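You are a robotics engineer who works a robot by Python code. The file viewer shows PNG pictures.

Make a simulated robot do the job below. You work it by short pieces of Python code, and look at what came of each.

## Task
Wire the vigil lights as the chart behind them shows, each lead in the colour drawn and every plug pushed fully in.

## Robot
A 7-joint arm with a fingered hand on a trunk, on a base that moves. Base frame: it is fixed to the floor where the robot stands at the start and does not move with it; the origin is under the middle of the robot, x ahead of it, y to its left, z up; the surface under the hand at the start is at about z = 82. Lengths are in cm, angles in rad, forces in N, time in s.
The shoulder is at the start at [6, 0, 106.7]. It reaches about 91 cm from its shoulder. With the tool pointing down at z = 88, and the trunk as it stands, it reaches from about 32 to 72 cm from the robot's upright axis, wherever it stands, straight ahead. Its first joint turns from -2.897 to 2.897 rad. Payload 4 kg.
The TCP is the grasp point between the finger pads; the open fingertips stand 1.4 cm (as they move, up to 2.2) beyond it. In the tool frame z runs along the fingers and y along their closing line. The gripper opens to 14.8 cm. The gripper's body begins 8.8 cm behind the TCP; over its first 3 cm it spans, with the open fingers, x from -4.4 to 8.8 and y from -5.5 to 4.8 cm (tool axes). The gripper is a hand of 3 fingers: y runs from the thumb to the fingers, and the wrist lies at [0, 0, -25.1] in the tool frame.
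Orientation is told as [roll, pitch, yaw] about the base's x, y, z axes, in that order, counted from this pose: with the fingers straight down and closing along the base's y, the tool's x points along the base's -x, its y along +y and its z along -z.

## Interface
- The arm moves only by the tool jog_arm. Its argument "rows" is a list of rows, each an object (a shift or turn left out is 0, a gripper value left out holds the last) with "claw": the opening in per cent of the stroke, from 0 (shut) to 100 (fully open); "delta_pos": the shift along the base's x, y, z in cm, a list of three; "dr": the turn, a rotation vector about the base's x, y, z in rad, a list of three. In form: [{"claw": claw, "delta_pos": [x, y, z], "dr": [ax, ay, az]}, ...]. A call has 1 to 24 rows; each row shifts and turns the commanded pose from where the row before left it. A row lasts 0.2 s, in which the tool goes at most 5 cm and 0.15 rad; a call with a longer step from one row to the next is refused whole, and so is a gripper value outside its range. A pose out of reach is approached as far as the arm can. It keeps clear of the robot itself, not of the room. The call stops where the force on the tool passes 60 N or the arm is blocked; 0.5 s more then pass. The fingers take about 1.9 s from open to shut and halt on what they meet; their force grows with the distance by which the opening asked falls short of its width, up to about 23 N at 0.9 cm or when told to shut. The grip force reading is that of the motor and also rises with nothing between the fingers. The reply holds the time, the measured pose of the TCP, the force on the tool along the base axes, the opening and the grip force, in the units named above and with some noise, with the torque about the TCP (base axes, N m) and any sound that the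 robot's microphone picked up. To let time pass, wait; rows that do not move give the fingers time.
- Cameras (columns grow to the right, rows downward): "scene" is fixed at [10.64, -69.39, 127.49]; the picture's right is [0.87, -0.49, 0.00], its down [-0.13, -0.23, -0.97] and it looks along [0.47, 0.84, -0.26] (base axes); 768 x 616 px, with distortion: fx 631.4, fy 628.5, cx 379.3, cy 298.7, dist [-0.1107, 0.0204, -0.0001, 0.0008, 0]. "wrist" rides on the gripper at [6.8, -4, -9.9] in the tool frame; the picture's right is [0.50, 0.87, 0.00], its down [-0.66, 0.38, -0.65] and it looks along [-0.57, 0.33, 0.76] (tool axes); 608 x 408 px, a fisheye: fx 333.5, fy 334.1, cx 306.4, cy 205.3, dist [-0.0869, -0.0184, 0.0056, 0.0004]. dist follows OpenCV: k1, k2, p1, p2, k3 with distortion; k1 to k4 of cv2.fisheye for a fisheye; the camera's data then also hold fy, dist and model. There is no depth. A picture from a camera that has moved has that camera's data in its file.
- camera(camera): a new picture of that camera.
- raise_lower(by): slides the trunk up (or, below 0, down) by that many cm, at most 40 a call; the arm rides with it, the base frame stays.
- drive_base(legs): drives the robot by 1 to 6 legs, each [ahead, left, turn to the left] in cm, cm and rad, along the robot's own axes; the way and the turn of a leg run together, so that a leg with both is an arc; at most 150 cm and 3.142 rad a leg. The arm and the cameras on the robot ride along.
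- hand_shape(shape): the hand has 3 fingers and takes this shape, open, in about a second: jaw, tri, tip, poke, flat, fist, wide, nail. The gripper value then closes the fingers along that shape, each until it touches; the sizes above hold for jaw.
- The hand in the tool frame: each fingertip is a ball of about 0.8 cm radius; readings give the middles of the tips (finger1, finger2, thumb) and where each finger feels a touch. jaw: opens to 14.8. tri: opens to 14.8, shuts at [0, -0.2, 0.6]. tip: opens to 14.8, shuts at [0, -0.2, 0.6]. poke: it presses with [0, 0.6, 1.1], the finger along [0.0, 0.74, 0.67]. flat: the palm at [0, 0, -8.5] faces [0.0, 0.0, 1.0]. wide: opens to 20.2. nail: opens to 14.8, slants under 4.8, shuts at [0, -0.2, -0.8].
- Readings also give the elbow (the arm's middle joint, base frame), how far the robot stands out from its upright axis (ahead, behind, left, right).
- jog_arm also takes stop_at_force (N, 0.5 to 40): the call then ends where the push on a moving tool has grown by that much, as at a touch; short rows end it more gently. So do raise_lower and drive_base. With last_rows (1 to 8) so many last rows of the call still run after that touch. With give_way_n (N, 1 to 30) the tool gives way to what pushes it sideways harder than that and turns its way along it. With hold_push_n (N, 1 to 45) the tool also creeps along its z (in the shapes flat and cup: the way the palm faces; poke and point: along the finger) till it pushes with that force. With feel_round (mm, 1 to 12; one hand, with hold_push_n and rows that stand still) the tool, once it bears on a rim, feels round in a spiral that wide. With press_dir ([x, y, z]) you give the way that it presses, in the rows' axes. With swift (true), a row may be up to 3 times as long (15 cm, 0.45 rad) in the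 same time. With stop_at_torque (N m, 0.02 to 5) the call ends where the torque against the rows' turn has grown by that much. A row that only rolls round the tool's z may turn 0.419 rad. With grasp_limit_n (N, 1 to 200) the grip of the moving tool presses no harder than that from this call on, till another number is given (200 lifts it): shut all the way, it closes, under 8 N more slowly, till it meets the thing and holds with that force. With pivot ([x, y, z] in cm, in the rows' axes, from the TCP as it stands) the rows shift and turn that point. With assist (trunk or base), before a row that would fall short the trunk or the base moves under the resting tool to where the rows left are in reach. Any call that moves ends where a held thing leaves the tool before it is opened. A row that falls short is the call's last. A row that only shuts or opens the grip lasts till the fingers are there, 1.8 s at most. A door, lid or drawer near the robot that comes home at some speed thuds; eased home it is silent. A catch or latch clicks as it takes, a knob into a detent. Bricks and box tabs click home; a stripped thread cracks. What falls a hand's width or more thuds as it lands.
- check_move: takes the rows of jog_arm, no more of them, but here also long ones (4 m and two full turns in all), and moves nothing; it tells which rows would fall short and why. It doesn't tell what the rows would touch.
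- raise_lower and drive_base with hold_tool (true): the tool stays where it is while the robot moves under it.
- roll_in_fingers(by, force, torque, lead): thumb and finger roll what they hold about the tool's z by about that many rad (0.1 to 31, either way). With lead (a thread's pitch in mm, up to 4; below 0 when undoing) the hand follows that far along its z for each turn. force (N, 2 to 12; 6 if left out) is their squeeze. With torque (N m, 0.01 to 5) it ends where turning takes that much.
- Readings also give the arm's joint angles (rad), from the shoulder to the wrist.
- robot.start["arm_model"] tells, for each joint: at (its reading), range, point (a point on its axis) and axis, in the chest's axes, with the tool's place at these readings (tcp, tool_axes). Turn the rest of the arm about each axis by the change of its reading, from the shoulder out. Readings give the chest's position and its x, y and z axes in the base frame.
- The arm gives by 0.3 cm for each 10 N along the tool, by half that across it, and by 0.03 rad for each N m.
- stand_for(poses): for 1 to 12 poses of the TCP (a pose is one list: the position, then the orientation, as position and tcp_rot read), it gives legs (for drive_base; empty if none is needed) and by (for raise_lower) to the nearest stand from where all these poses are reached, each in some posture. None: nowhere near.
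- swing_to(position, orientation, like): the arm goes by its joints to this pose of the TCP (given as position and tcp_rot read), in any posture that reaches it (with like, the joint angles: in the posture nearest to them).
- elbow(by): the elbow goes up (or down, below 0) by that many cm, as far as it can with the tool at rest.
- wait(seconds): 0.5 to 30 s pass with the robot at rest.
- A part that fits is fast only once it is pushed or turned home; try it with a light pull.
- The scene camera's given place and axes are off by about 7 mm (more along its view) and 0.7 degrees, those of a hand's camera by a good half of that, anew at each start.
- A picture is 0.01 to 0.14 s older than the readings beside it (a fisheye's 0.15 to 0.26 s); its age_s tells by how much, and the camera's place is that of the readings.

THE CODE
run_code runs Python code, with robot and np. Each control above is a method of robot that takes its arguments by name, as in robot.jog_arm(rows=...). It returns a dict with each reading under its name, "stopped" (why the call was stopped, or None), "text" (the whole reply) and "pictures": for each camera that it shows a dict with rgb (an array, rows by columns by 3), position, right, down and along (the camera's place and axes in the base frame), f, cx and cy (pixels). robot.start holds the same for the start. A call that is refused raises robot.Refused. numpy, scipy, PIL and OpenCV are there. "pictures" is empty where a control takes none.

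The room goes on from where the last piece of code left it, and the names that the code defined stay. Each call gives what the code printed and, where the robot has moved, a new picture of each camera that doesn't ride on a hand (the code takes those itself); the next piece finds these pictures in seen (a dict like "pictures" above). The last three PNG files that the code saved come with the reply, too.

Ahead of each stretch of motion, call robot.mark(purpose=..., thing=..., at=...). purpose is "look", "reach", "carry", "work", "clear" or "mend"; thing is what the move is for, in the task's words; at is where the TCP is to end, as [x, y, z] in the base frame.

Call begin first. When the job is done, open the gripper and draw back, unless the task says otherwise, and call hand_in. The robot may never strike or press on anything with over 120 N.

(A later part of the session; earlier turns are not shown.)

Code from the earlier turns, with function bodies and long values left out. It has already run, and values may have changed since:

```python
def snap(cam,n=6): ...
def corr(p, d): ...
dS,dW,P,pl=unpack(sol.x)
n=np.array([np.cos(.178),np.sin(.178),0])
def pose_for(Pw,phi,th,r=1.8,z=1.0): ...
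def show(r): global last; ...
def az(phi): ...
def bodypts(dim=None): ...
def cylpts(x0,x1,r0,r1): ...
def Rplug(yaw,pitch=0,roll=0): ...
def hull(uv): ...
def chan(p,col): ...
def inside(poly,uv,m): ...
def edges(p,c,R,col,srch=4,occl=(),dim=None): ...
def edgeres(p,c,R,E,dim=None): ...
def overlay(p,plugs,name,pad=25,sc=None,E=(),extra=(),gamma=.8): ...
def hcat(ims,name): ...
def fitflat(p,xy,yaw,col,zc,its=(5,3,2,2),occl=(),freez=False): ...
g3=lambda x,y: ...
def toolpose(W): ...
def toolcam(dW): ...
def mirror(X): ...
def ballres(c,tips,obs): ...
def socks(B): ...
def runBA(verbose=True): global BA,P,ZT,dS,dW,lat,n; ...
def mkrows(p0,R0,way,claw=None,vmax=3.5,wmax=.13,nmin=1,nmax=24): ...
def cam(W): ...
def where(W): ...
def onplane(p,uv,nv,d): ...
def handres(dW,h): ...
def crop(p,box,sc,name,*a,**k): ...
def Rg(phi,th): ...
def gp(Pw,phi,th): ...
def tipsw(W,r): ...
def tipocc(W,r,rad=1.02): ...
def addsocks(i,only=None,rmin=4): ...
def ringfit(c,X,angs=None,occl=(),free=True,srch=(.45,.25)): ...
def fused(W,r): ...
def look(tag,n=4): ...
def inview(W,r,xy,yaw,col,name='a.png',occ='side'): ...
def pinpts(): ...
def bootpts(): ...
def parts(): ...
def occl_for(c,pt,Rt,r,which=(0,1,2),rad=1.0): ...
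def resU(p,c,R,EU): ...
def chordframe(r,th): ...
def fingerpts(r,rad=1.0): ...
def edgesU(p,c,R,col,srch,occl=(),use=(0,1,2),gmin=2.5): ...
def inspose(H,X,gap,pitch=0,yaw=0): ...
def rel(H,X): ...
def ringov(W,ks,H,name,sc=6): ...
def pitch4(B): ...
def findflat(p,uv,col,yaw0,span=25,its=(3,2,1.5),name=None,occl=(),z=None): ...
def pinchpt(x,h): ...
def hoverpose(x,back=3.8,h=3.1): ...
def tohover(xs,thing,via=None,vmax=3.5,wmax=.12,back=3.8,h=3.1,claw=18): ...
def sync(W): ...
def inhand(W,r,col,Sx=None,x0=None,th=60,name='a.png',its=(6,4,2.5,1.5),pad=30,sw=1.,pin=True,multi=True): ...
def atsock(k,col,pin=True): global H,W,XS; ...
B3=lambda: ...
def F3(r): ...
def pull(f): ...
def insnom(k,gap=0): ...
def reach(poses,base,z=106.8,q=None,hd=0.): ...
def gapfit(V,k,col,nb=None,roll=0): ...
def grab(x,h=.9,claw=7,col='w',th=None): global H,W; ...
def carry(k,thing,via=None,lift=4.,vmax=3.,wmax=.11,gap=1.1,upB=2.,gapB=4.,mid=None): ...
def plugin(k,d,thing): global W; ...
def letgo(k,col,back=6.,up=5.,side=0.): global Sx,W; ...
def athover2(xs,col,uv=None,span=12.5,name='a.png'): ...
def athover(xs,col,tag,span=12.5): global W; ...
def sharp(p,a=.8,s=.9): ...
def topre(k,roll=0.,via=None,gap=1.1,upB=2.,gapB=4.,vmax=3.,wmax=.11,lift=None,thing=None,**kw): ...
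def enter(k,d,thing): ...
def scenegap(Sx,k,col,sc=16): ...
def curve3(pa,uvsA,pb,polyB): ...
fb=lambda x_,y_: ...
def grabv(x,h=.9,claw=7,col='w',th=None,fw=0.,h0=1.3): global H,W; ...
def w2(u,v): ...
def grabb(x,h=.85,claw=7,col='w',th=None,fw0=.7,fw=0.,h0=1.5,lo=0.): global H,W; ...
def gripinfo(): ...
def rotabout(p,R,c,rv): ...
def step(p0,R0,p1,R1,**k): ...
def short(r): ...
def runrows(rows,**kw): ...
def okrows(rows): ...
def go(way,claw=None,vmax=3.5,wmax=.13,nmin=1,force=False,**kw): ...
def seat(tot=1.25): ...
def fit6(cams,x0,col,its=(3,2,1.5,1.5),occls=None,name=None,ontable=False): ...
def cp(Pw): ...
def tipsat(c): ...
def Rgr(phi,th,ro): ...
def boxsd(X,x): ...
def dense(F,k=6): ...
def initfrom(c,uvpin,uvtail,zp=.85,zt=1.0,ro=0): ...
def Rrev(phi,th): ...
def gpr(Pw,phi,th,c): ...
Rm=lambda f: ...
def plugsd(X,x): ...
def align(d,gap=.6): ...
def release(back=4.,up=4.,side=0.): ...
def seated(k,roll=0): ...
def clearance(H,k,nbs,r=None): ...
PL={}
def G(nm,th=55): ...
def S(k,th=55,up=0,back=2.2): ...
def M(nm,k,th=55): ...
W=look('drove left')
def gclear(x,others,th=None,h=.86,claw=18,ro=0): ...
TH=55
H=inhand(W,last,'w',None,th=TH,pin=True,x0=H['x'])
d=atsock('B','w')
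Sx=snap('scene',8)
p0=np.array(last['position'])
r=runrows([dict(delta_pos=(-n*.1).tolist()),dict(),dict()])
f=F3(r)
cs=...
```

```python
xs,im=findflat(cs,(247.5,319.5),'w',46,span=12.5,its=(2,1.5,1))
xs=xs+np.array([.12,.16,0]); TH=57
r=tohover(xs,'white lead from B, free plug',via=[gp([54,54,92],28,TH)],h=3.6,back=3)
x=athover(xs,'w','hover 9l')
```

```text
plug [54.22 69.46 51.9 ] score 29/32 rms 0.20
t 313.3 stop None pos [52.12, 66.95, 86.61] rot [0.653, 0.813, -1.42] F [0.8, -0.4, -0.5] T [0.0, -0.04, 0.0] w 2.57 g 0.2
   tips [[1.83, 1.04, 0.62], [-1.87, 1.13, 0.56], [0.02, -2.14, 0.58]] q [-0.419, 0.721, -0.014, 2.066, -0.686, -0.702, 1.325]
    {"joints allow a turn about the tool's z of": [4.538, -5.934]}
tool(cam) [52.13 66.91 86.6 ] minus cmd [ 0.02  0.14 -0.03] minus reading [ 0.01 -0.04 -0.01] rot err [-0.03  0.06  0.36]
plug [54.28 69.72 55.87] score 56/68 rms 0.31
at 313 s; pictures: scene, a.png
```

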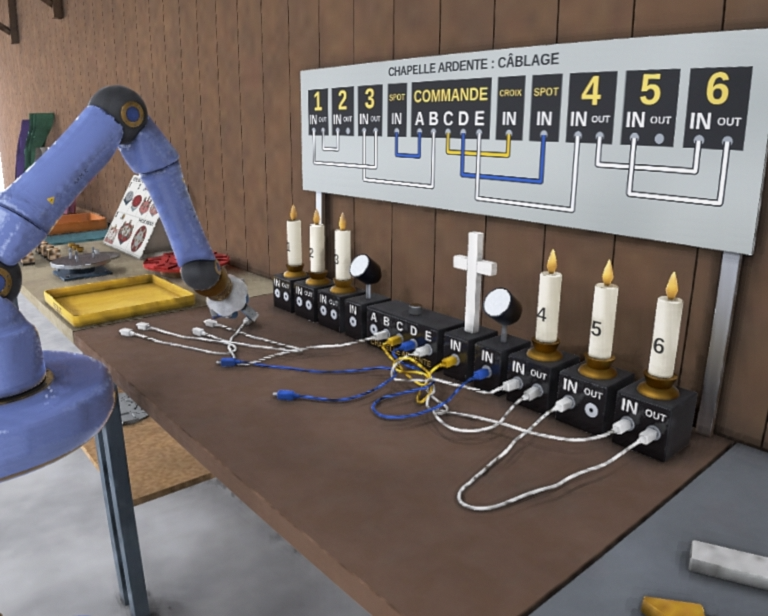

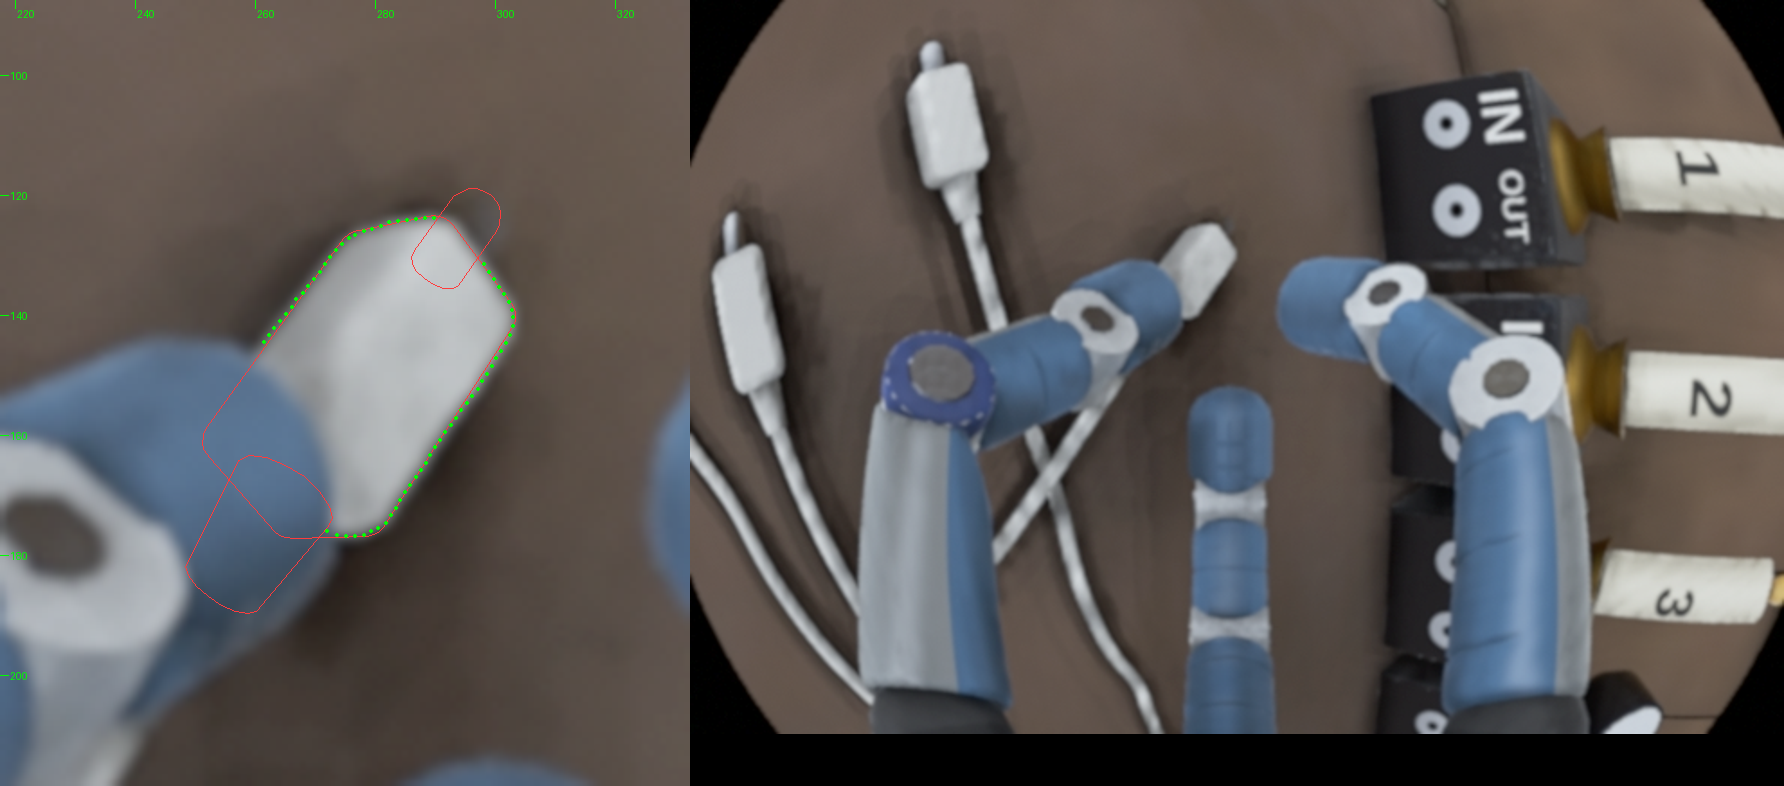

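```python
c=cam(W)
PL['8f'],_=findflat(c,(143,70),'w',115,span=12.5,its=(5,3,2,1.5)); PL['8n'],_=findflat(c,(32,177),'w',115,span=12.5,its=(5,3,2,1.5))
print(gclear(x,[PL['8f'],PL['8n']]))
r=grabv(x,h=.87,claw=4.4,col='w',fw=0.); gripinfo()
H=inhand(W,last,'w',None,th=TH,pin=True,x0=H['x'])
```

```text
plug [ 46.16  71.97 118.92] score 98/130 rms 0.39
plug [ 41.93  67.09 110.44] score 40/73 rms 0.68
([1.04, 3.77], -0.35)
t 316.9 stop None pos [54.19, 69.19, 83.99] rot [0.66, 0.818, -1.352] F [0.0, 0.2, -0.1] T [0.0, -0.02, 0.0] w 1.06 g 9.0
   tips [[0.32, 0.3, 0.18], [-1.18, 0.91, 0.55], [0.05, -1.26, 0.6]] q [-0.4, 0.841, 0.016, 1.927, -0.764, -0.695, 1.344]
    {'mean force': [0.07, -0.12, 0.03], 'touch': [[-0.1, 0.15, 0.57], [-0.91, 0.45, 0.6], [-0.2, -0.82, 0.63]], "joints allow a turn about the tool's z of": [4.712, -5.76]}
tool(cam) [54.03 69.18 83.93] minus cmd [ 0.1  -0.02  0.02] minus reading [-0.16 -0.01 -0.06] rot err [ 0.28 -0.06 -0.22]
inhand [ 0.6   0.   -0.29  0.82 -4.75  0.82] sd [0.04 0.04 0.08 1.42 2.31 2.79] n [[28, 28]] score 47 rms 0.23
[54.58 69.74  0.86] [55.67  4.48 -0.08]
plug [54.58 69.74  0.86] [55.67  4.48 -0.08]
   f1 tip in plug [-0.49  0.04  1.31] touch [-0.36 -0.04  0.73]
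   f2 tip in plug [-0.64 -1.24  0.25] touch [-0.59 -0.7   0.23]
   th tip in plug [-0.6   1.26  0.22] touch [-0.57  0.75  0.21]
inhand [ 0.62 -0.01 -0.29  0.74 -4.87 -1.49] sd [0.05 0.04 0.06 1.45 1.81 3.08] n [[25, 28, 7]] score 54 rms 0.18
at 317 s; pictures: scene, a.png
```

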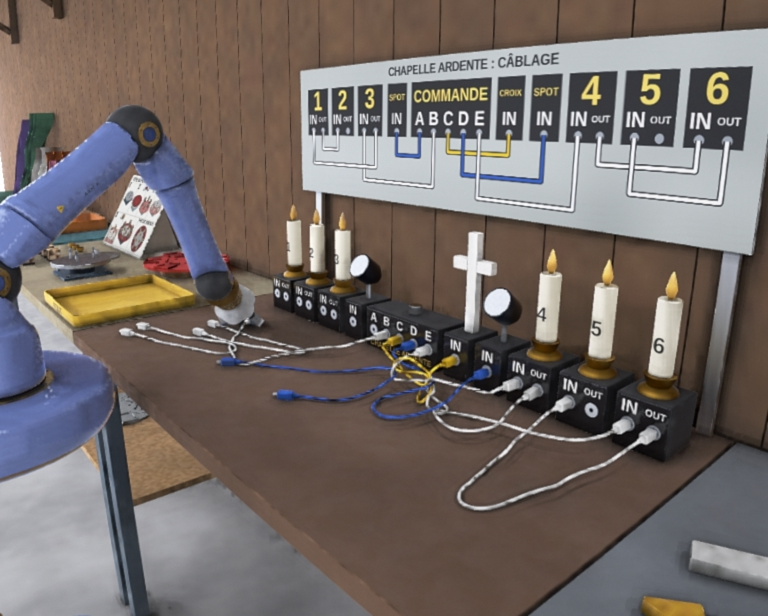

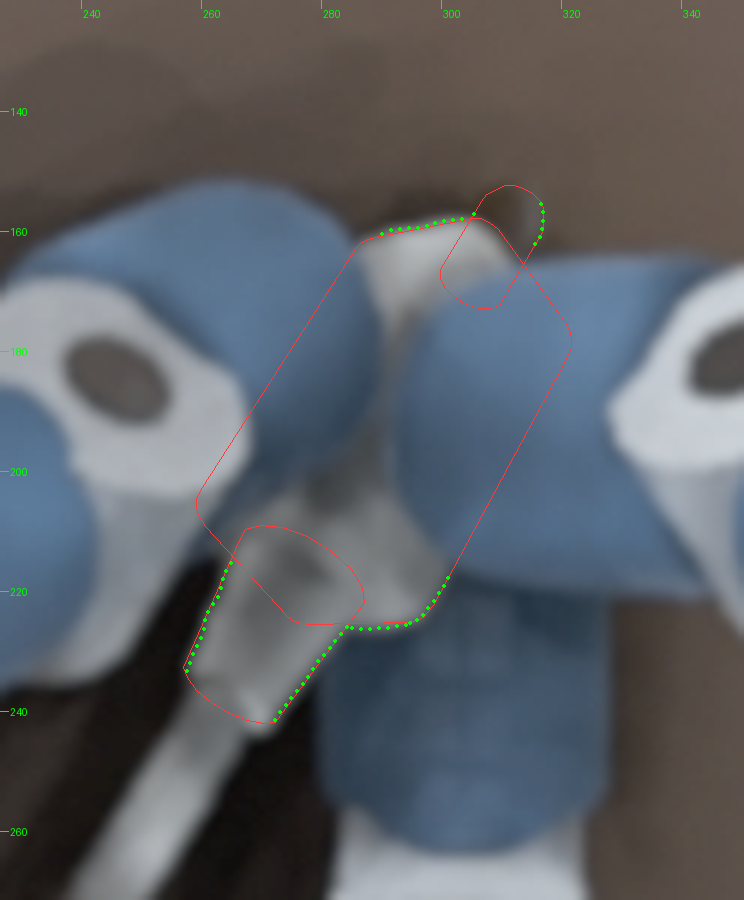

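```python
r=topre('3I',roll=0,lift=2.6,thing='white lead from B, plug to candle 3 IN',upB=1.0,gapB=4.2,vmax=2.4)
d=atsock('3I','w'); gripinfo()
Sx=snap('scene',8); crop(sharp(Sx),(100,270,460,430),5,'b.png',20)
```

```text
t 319.8 stop None pos [64.51, 57.95, 87.08] rot [0.756, 0.869, -2.069] F [0.0, -0.2, -0.3] T [-0.02, 0.02, -0.01] w 1.12 g 11.5
   tips [[0.32, 0.3, 0.18], [-1.3, 0.7, 0.61], [0.05, -1.26, 0.6]] q [-0.66, 0.855, -0.26, 1.873, 0.298, -0.614, 1.119]
    {'touch': [None, [-1.01, 0.31, 0.59], [-0.31, -0.91, 0.57]], "joints allow a turn about the tool's z of": [4.014, -6.283]}
tool(cam) [64.55 57.98 87.02] minus cmd [-0.08  0.    0.14] minus reading [ 0.04  0.03 -0.06] rot err [-0.16 -0.04 -0.25]
inhand [ 0.59 -0.01 -0.27  0.99 -4.06 -1.07] sd [0.04 0.04 0.05 1.02 1.19 2.87] n [[28, 29, 18]] score 62 rms 0.23
ring off [0.21 0.19] R 1.129 rms 0.009
tip rel (in,left,up) [-1.24 -0.19 -0.1 ] yaw err -1.2 pitch 0.7 roll 2.8
plug [65.37 58.04  3.93] [ 9.5  -0.74  2.82]
   f1 tip in plug [-0.44  0.05  1.4 ] touch None
   f2 tip in plug [-0.62 -1.18  0.2 ] touch [-0.62 -0.69  0.23]
   th tip in plug [-0.58  1.2   0.25] touch [-0.67  0.71  0.17]
at 320 s; pictures: scene, a.png, b.png
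```

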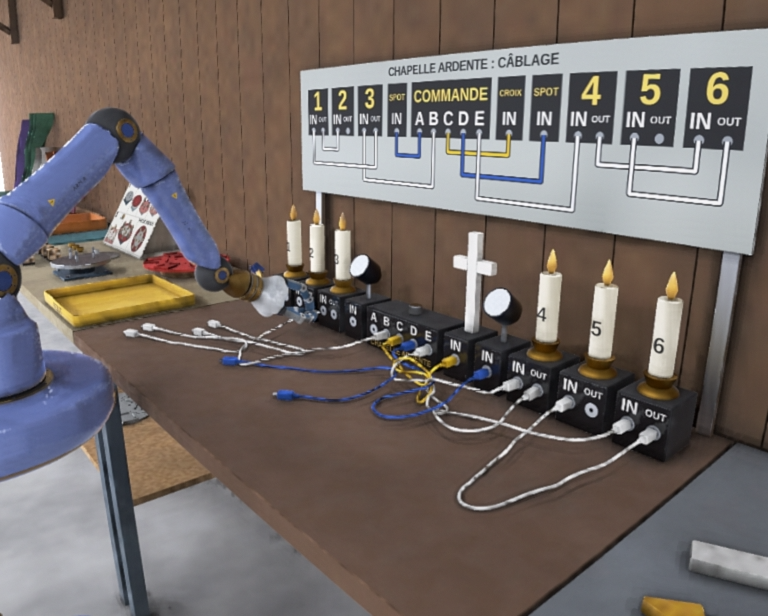

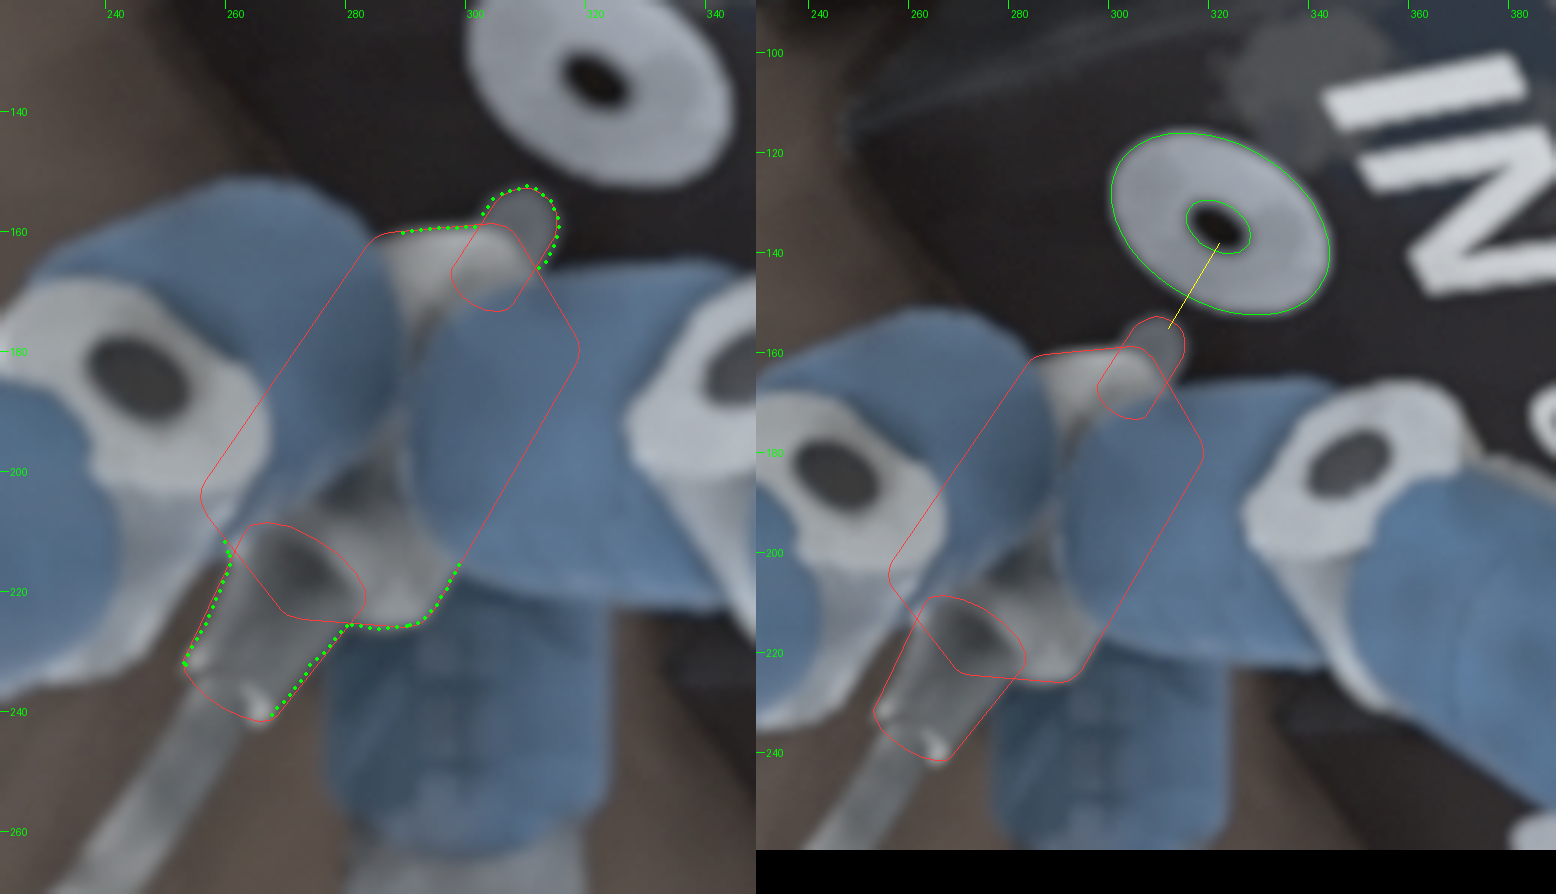

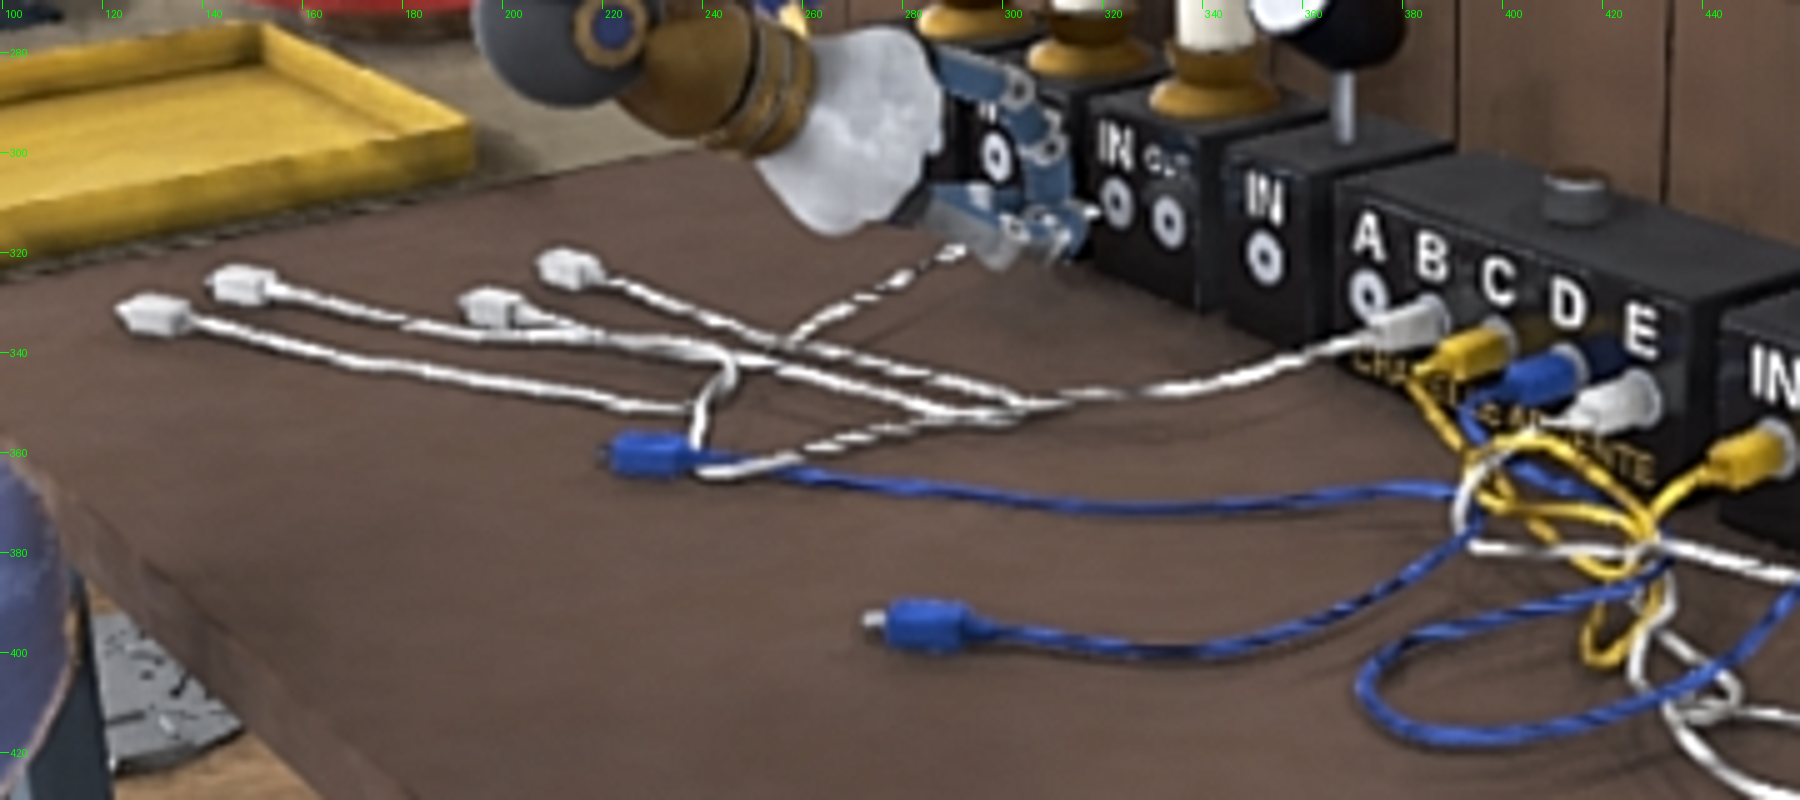

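```python
def pull(f):
    dd=(-f[0]+3.4)/18.5
    r=runrows([dict(delta_pos=(-n*dd*.4).tolist()),dict(delta_pos=(-n*dd*.4).tolist()),dict(delta_pos=(-n*dd*.2).tolist()),dict(),dict()]); f=F3(r); print('pull F',f); return f
ok=plugin('3I',d+np.array([0,.03,.02]),'white lead, plug into candle 3 IN')
if ok:
    letgo('3I','w',back=8,up=6,side=2)
    cs=corr(Sx,dS); crop(sharp(Sx),(100,270,460,430),5,'c.png',20)
```

```text
t 321.8 stop None pos [66.0, 58.54, 86.99] rot [0.756, 0.869, -2.068] F [-2.8, 0.1, 0.1] T [0.03, -0.01, 0.04] w 1.13 g 11.6
   tips [[0.29, 0.22, 0.05], [-1.16, 0.82, 0.61], [0.05, -1.26, 0.6]] q [-0.648, 0.876, -0.26, 1.813, 0.3, -0.578, 1.112]
    {'mean force': [-2.66, -0.25, 0.53], 'touch': [[0.17, -0.21, 0.8], [-0.98, 0.32, 0.65], [-0.35, -0.88, 0.6]], "joints allow a turn about the tool's z of": [4.014, -6.283]}
F [-2.66  0.25  0.53] travel [ 1.57  0.3  -0.09]
t 324.3 stop None pos [66.91, 58.53, 87.16] rot [0.75, 0.865, -2.074] F [-11.9, -2.8, 1.0] T [-0.01, 0.12, -0.01] w 1.13 g 11.5
   tips [[0.29, 0.22, 0.05], [-1.34, 0.7, 0.56], [0.05, -1.26, 0.6]] q [-0.639, 0.89, -0.258, 1.772, 0.298, -0.545, 1.105]
    {'mean force': [-11.45, -2.65, 0.49], 'touch': [[-0.01, -0.11, 0.58], [-1.03, 0.27, 0.6], [-0.33, -0.95, 0.59]], "joints allow a turn about the tool's z of": [4.014, -6.283], 'heard': 'snap'}
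F [-11.74  -0.48   0.49] heard snap
t 325.8 stop None pos [66.76, 58.51, 87.04] rot [0.756, 0.869, -2.067] F [3.0, 1.1, 0.3] T [0.02, -0.01, 0.01] w 1.14 g 12.0
   tips [[0.29, 0.22, 0.05], [-1.2, 0.82, 0.58], [0.05, -1.26, 0.6]] q [-0.651, 0.887, -0.272, 1.785, 0.293, -0.56, 1.121]
    {'mean force': [2.79, 1.12, 0.36], 'touch': [[-0.13, -0.17, 0.46], [-1.0, 0.31, 0.59], [-0.31, -1.01, 0.65]], "joints allow a turn about the tool's z of": [4.014, -6.283]}
pull F [2.95 0.58 0.36]
OK [-2.11  0.28  1.18]
t 328.5 stop None pos [58.28, 59.01, 93.06] rot [0.756, 0.869, -2.069] F [-0.5, 1.2, -0.4] T [0.01, -0.01, 0.02] w 2.78 g 0.0
   tips [[1.89, 1.1, 0.69], [-1.74, 1.09, 0.62], [-0.02, -2.14, 0.55]] q [-0.805, 0.621, -0.307, 2.096, 0.419, -0.604, 1.031]
    {"joints allow a turn about the tool's z of": [4.014, -6.283]}
tool(cam) [58.31 59.   92.98] minus cmd [-0.    0.02  0.01] minus reading [ 0.03 -0.01 -0.08] rot err [-0.13 -0.14 -0.25]
after 3I 3I gap 0.10 yaw 0.0 pitch -0.2 roll 4.8 ring off [0.25 0.03] 35
at 329 s; pictures: scene, b.png, a.png, c.png
```

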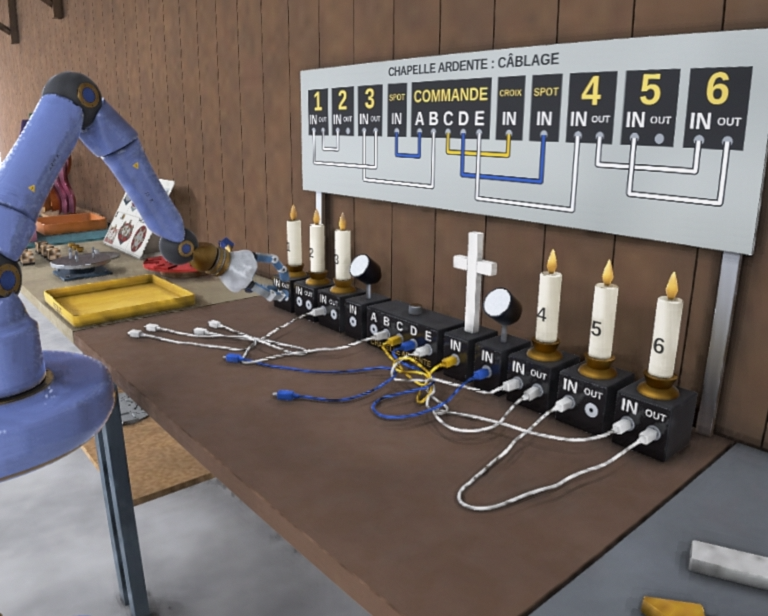

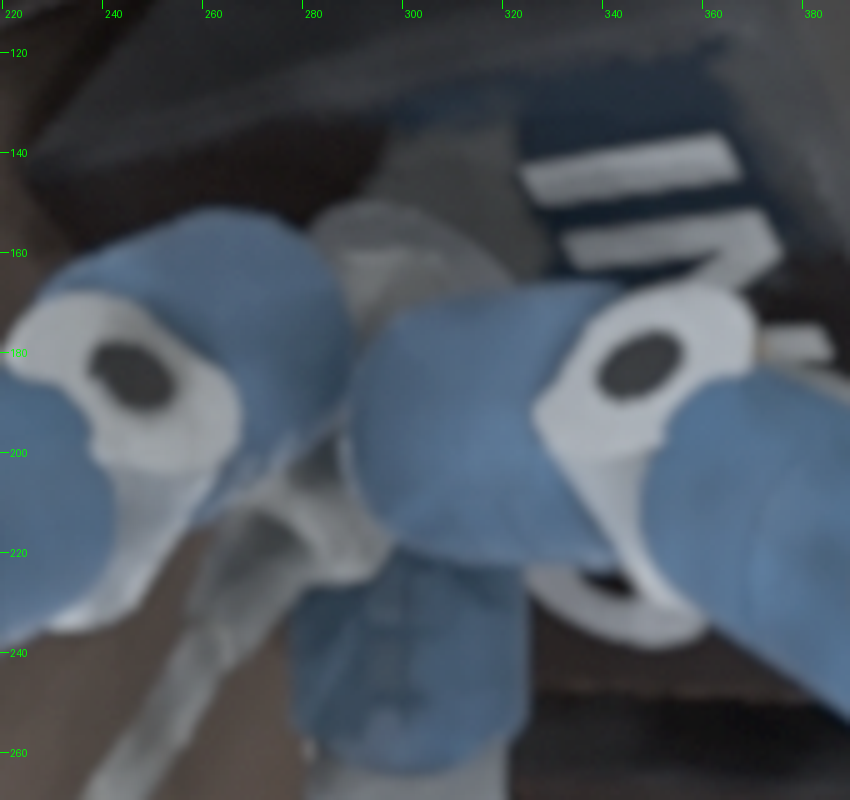

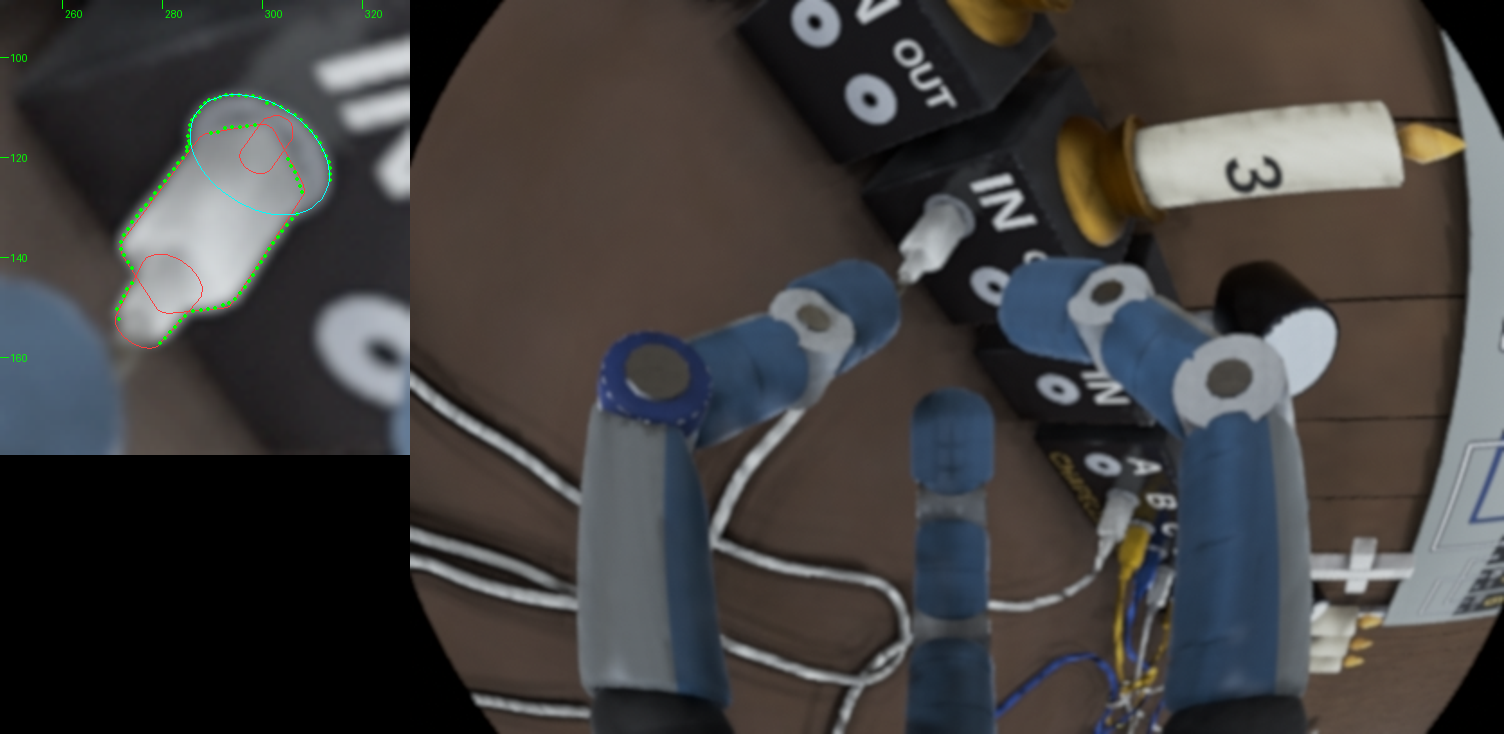

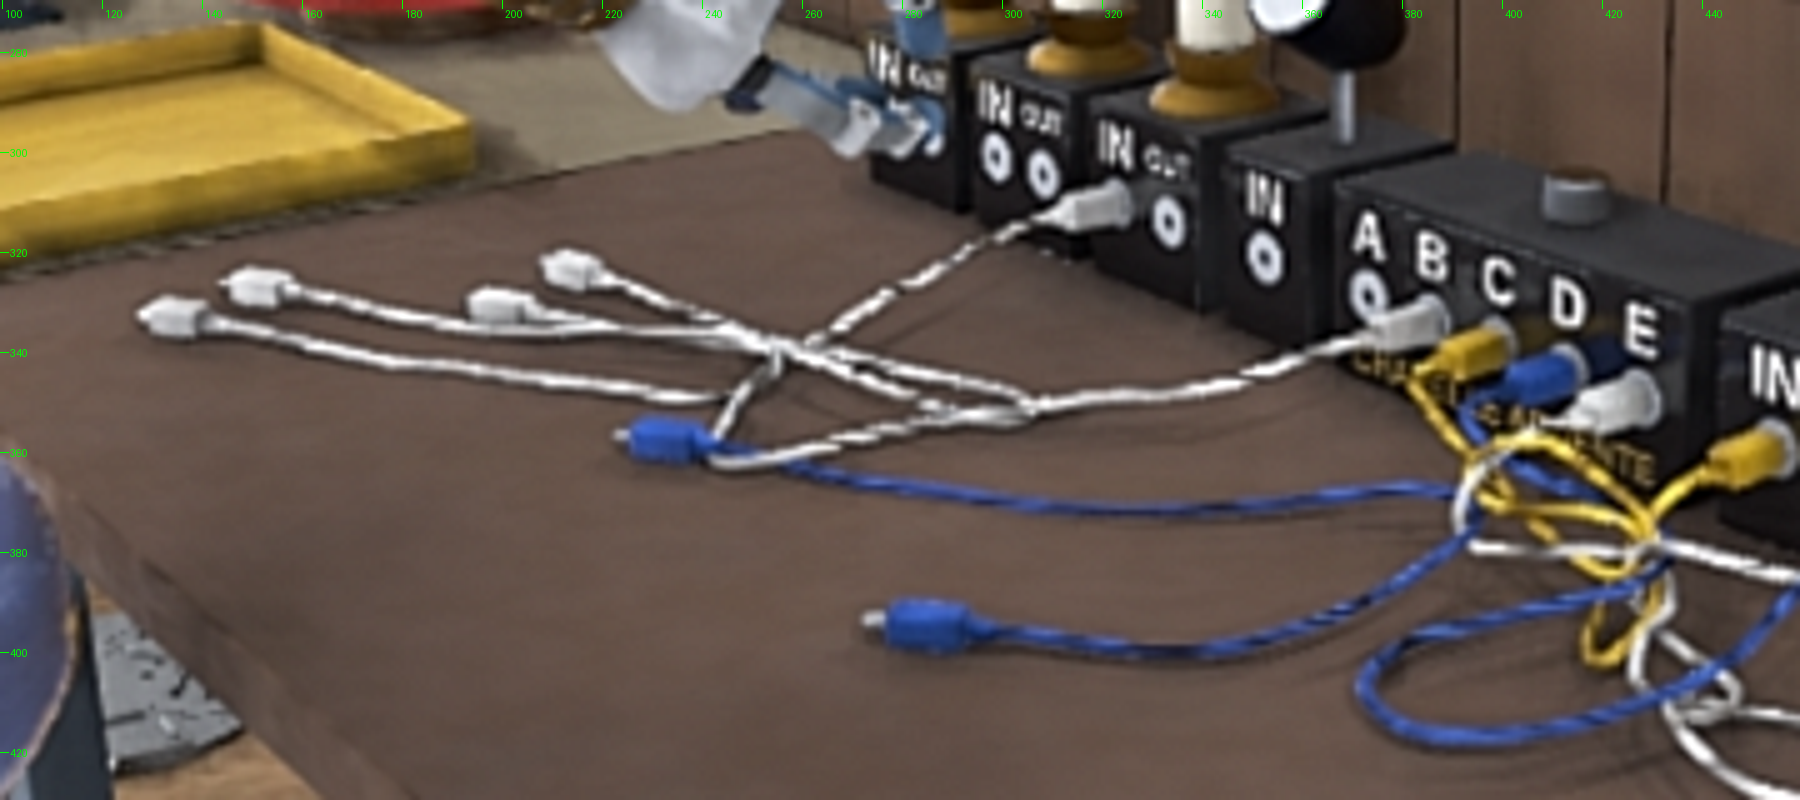

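```python
ims=[]
for nm,uv,col,yw in [('8f',(213.5,323.5),'w',118),('8n',(199.5,330.5),'w',120),('7f',(151.5,326.8),'w',120),('7n',(135,332.8),'w',123)]:
    PL[nm],im=findflat(cs,uv,col,yw,span=12.5,its=(2,1.5,1)); ims.append(im.resize((450,int(450*im.height/im.width))))
hcat(ims[:4],'b.png')
TH=55
print(gclear(PL['8f'],[PL['8n']]))
xs=PL['8f']+np.array([.1,.15,0])
r=tohover(xs,'white lead for candle 2 IN to 1 OUT, first plug',via=[gp([53,62,92],65,TH)],h=3.6,back=3)
x=athover(xs,'w','hover 8f')
```

```text
plug [ 46.67  70.61 114.48] score 37/41 rms 0.20
plug [ 42.15  66.17 159.46] score 25/35 rms 0.59
plug [ 33.26  75.1  131.49] score 35/43 rms 0.32
plug [ 29.19  72.45 127.56] score 39/45 rms 0.26
([-0.08], -0.34)
t 332.4 stop None pos [48.23, 67.6, 86.85] rot [0.619, 0.788, -0.355] F [-0.1, -0.8, -1.0] T [-0.03, -0.01, 0.01] w 2.8 g 0.1
   tips [[1.89, 1.1, 0.69], [-1.74, 1.09, 0.62], [-0.02, -2.14, 0.55]] q [-0.232, 1.005, 0.044, 1.36, -2.159, -1.232, 1.876]
    {"joints allow a turn about the tool's z of": [1.222, -5.236]}
tool(cam) [48.19 67.6  86.83] minus cmd [-0.06  0.1   0.19] minus reading [-0.04  0.   -0.02] rot err [ 0.04 -0.07  0.09]
plug [ 46.71  71.06 117.44] score 40/73 rms 0.63
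at 332 s; pictures: scene, b.png, a.png
```

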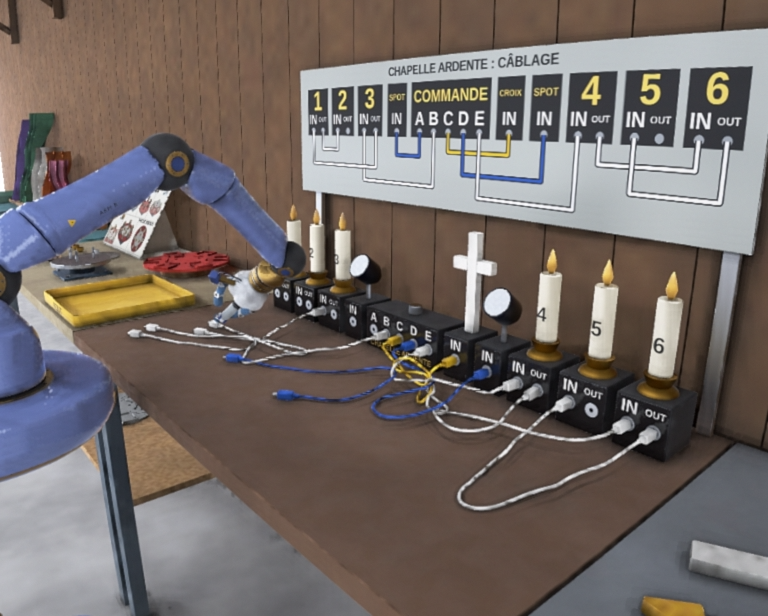

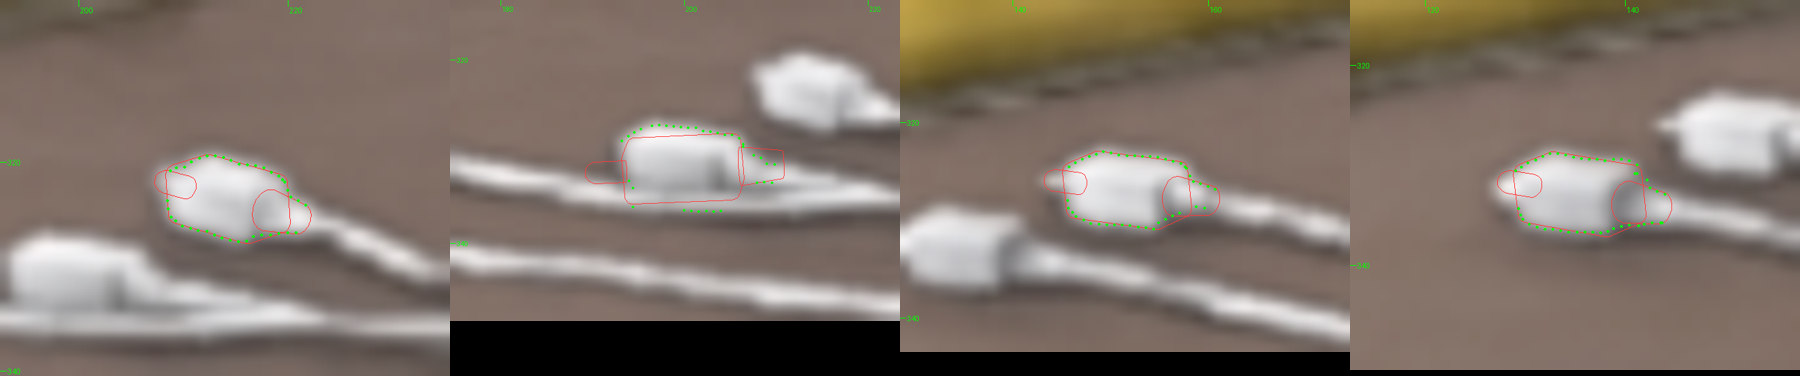

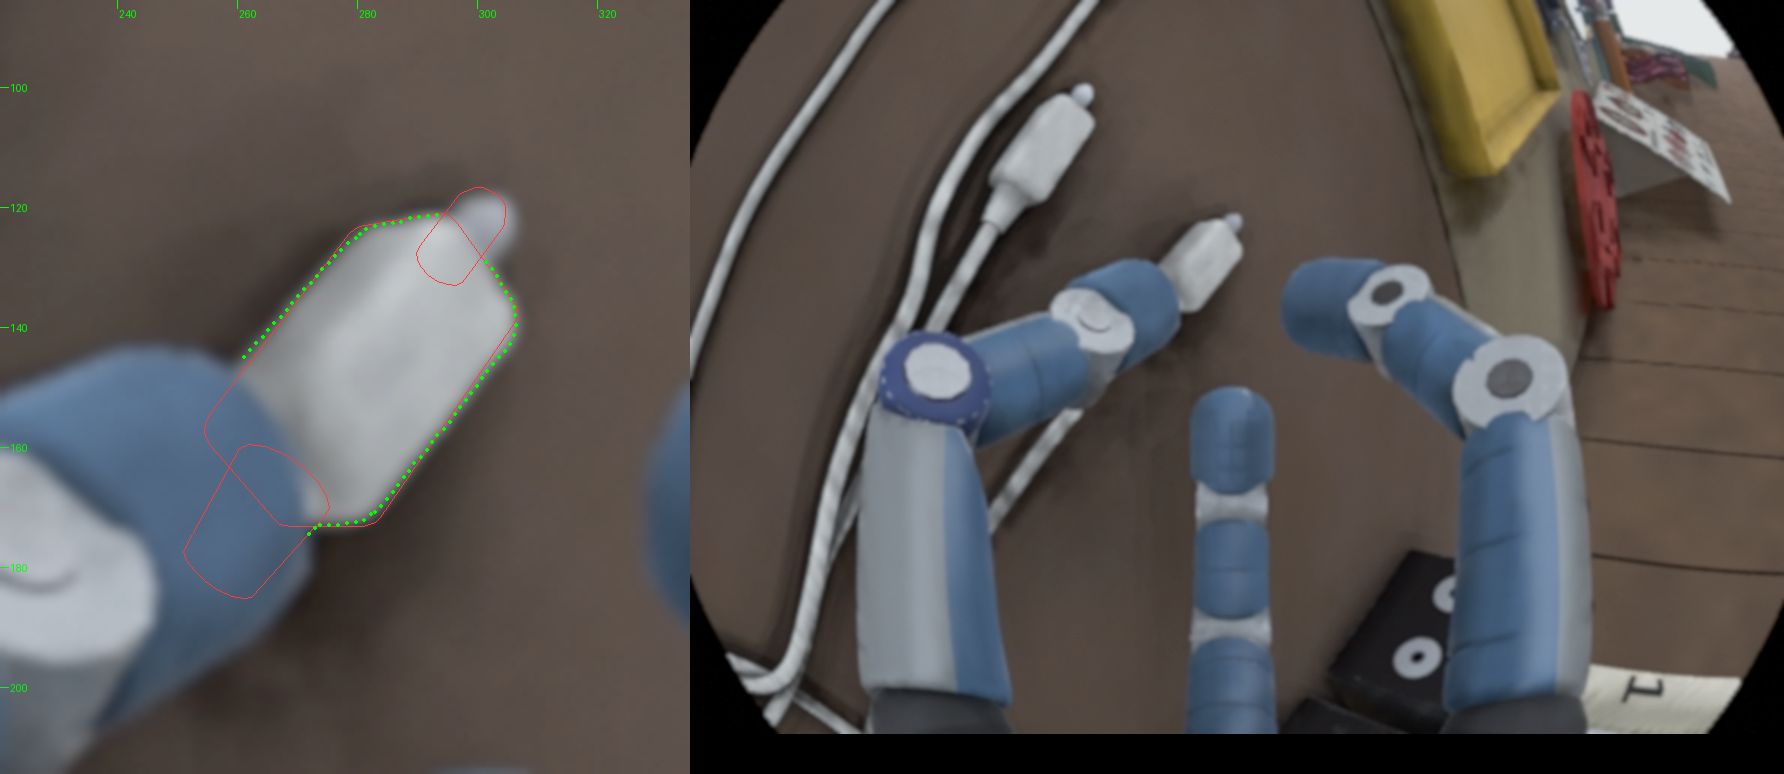

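```python
c=cam(W)
PL['8n'],im=findflat(c,(196,82),'w',115,span=12.5,its=(5,3,2,1.5))
x=np.array([46.74,71.05,115.5])
cl=gclear(x,[PL['8n']]); print(cl)
crop(sharp(W),(0,130,160,408),5,'b.png',20,gamma=.8)
if cl[0][0]>-.15:
    r=grabv(x,h=.87,claw=4.4,col='w',fw=0.); gripinfo()
    H=inhand(W,last,'w',None,th=TH,pin=True,x0=H['x'])
```

```text
plug [ 42.28  67.07 130.32] score 58/122 rms 0.68
([0.51], -0.34)
t 335.8 stop None pos [47.05, 70.45, 83.72] rot [0.62, 0.787, -0.338] F [1.1, -0.3, 1.4] T [0.01, 0.03, 0.0] w 1.79 g 9.1
   tips [[0.51, 0.28, 0.12], [-1.07, 0.81, 0.35], [-0.01, -1.5, 0.51]] q [-0.281, 1.07, 0.056, 1.333, -2.136, -1.183, 1.861]
    {'mean force': [0.36, -0.29, 1.04], 'touch': [None, [-0.78, 0.28, 0.43], [-0.32, -0.99, 0.51]], "joints allow a turn about the tool's z of": [1.222, -5.236]}
tool(cam) [47.01 70.37 83.73] minus cmd [ 0.02 -0.15 -0.17] minus reading [-0.04 -0.08  0.01] rot err [-0.09  0.03  0.01]
inhand [ 0.7   0.01 -0.31  1.01 -0.34  1.03] sd [0.04 0.03 0.06 1.14 2.27 2.98] n [[34, 29]] score 54 rms 0.20
[46.71 70.99  0.66] [116.59   0.53  -5.35]
plug [46.71 70.99  0.66] [116.59   0.53  -5.35]
   f1 tip in plug [-0.26 -0.13  1.48] touch None
   f2 tip in plug [-0.72 -1.27  0.33] touch [-0.65 -0.66  0.33]
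   th tip in plug [-0.68  1.28  0.28] touch [-0.7   0.69  0.22]
inhand [ 0.7   0.01 -0.3   1.48  0.5  -0.33] sd [0.04 0.03 0.06 0.84 1.5  2.33] n [[34, 29, 19]] score 67 rms 0.24
at 336 s; pictures: scene, b.png, a.png
```

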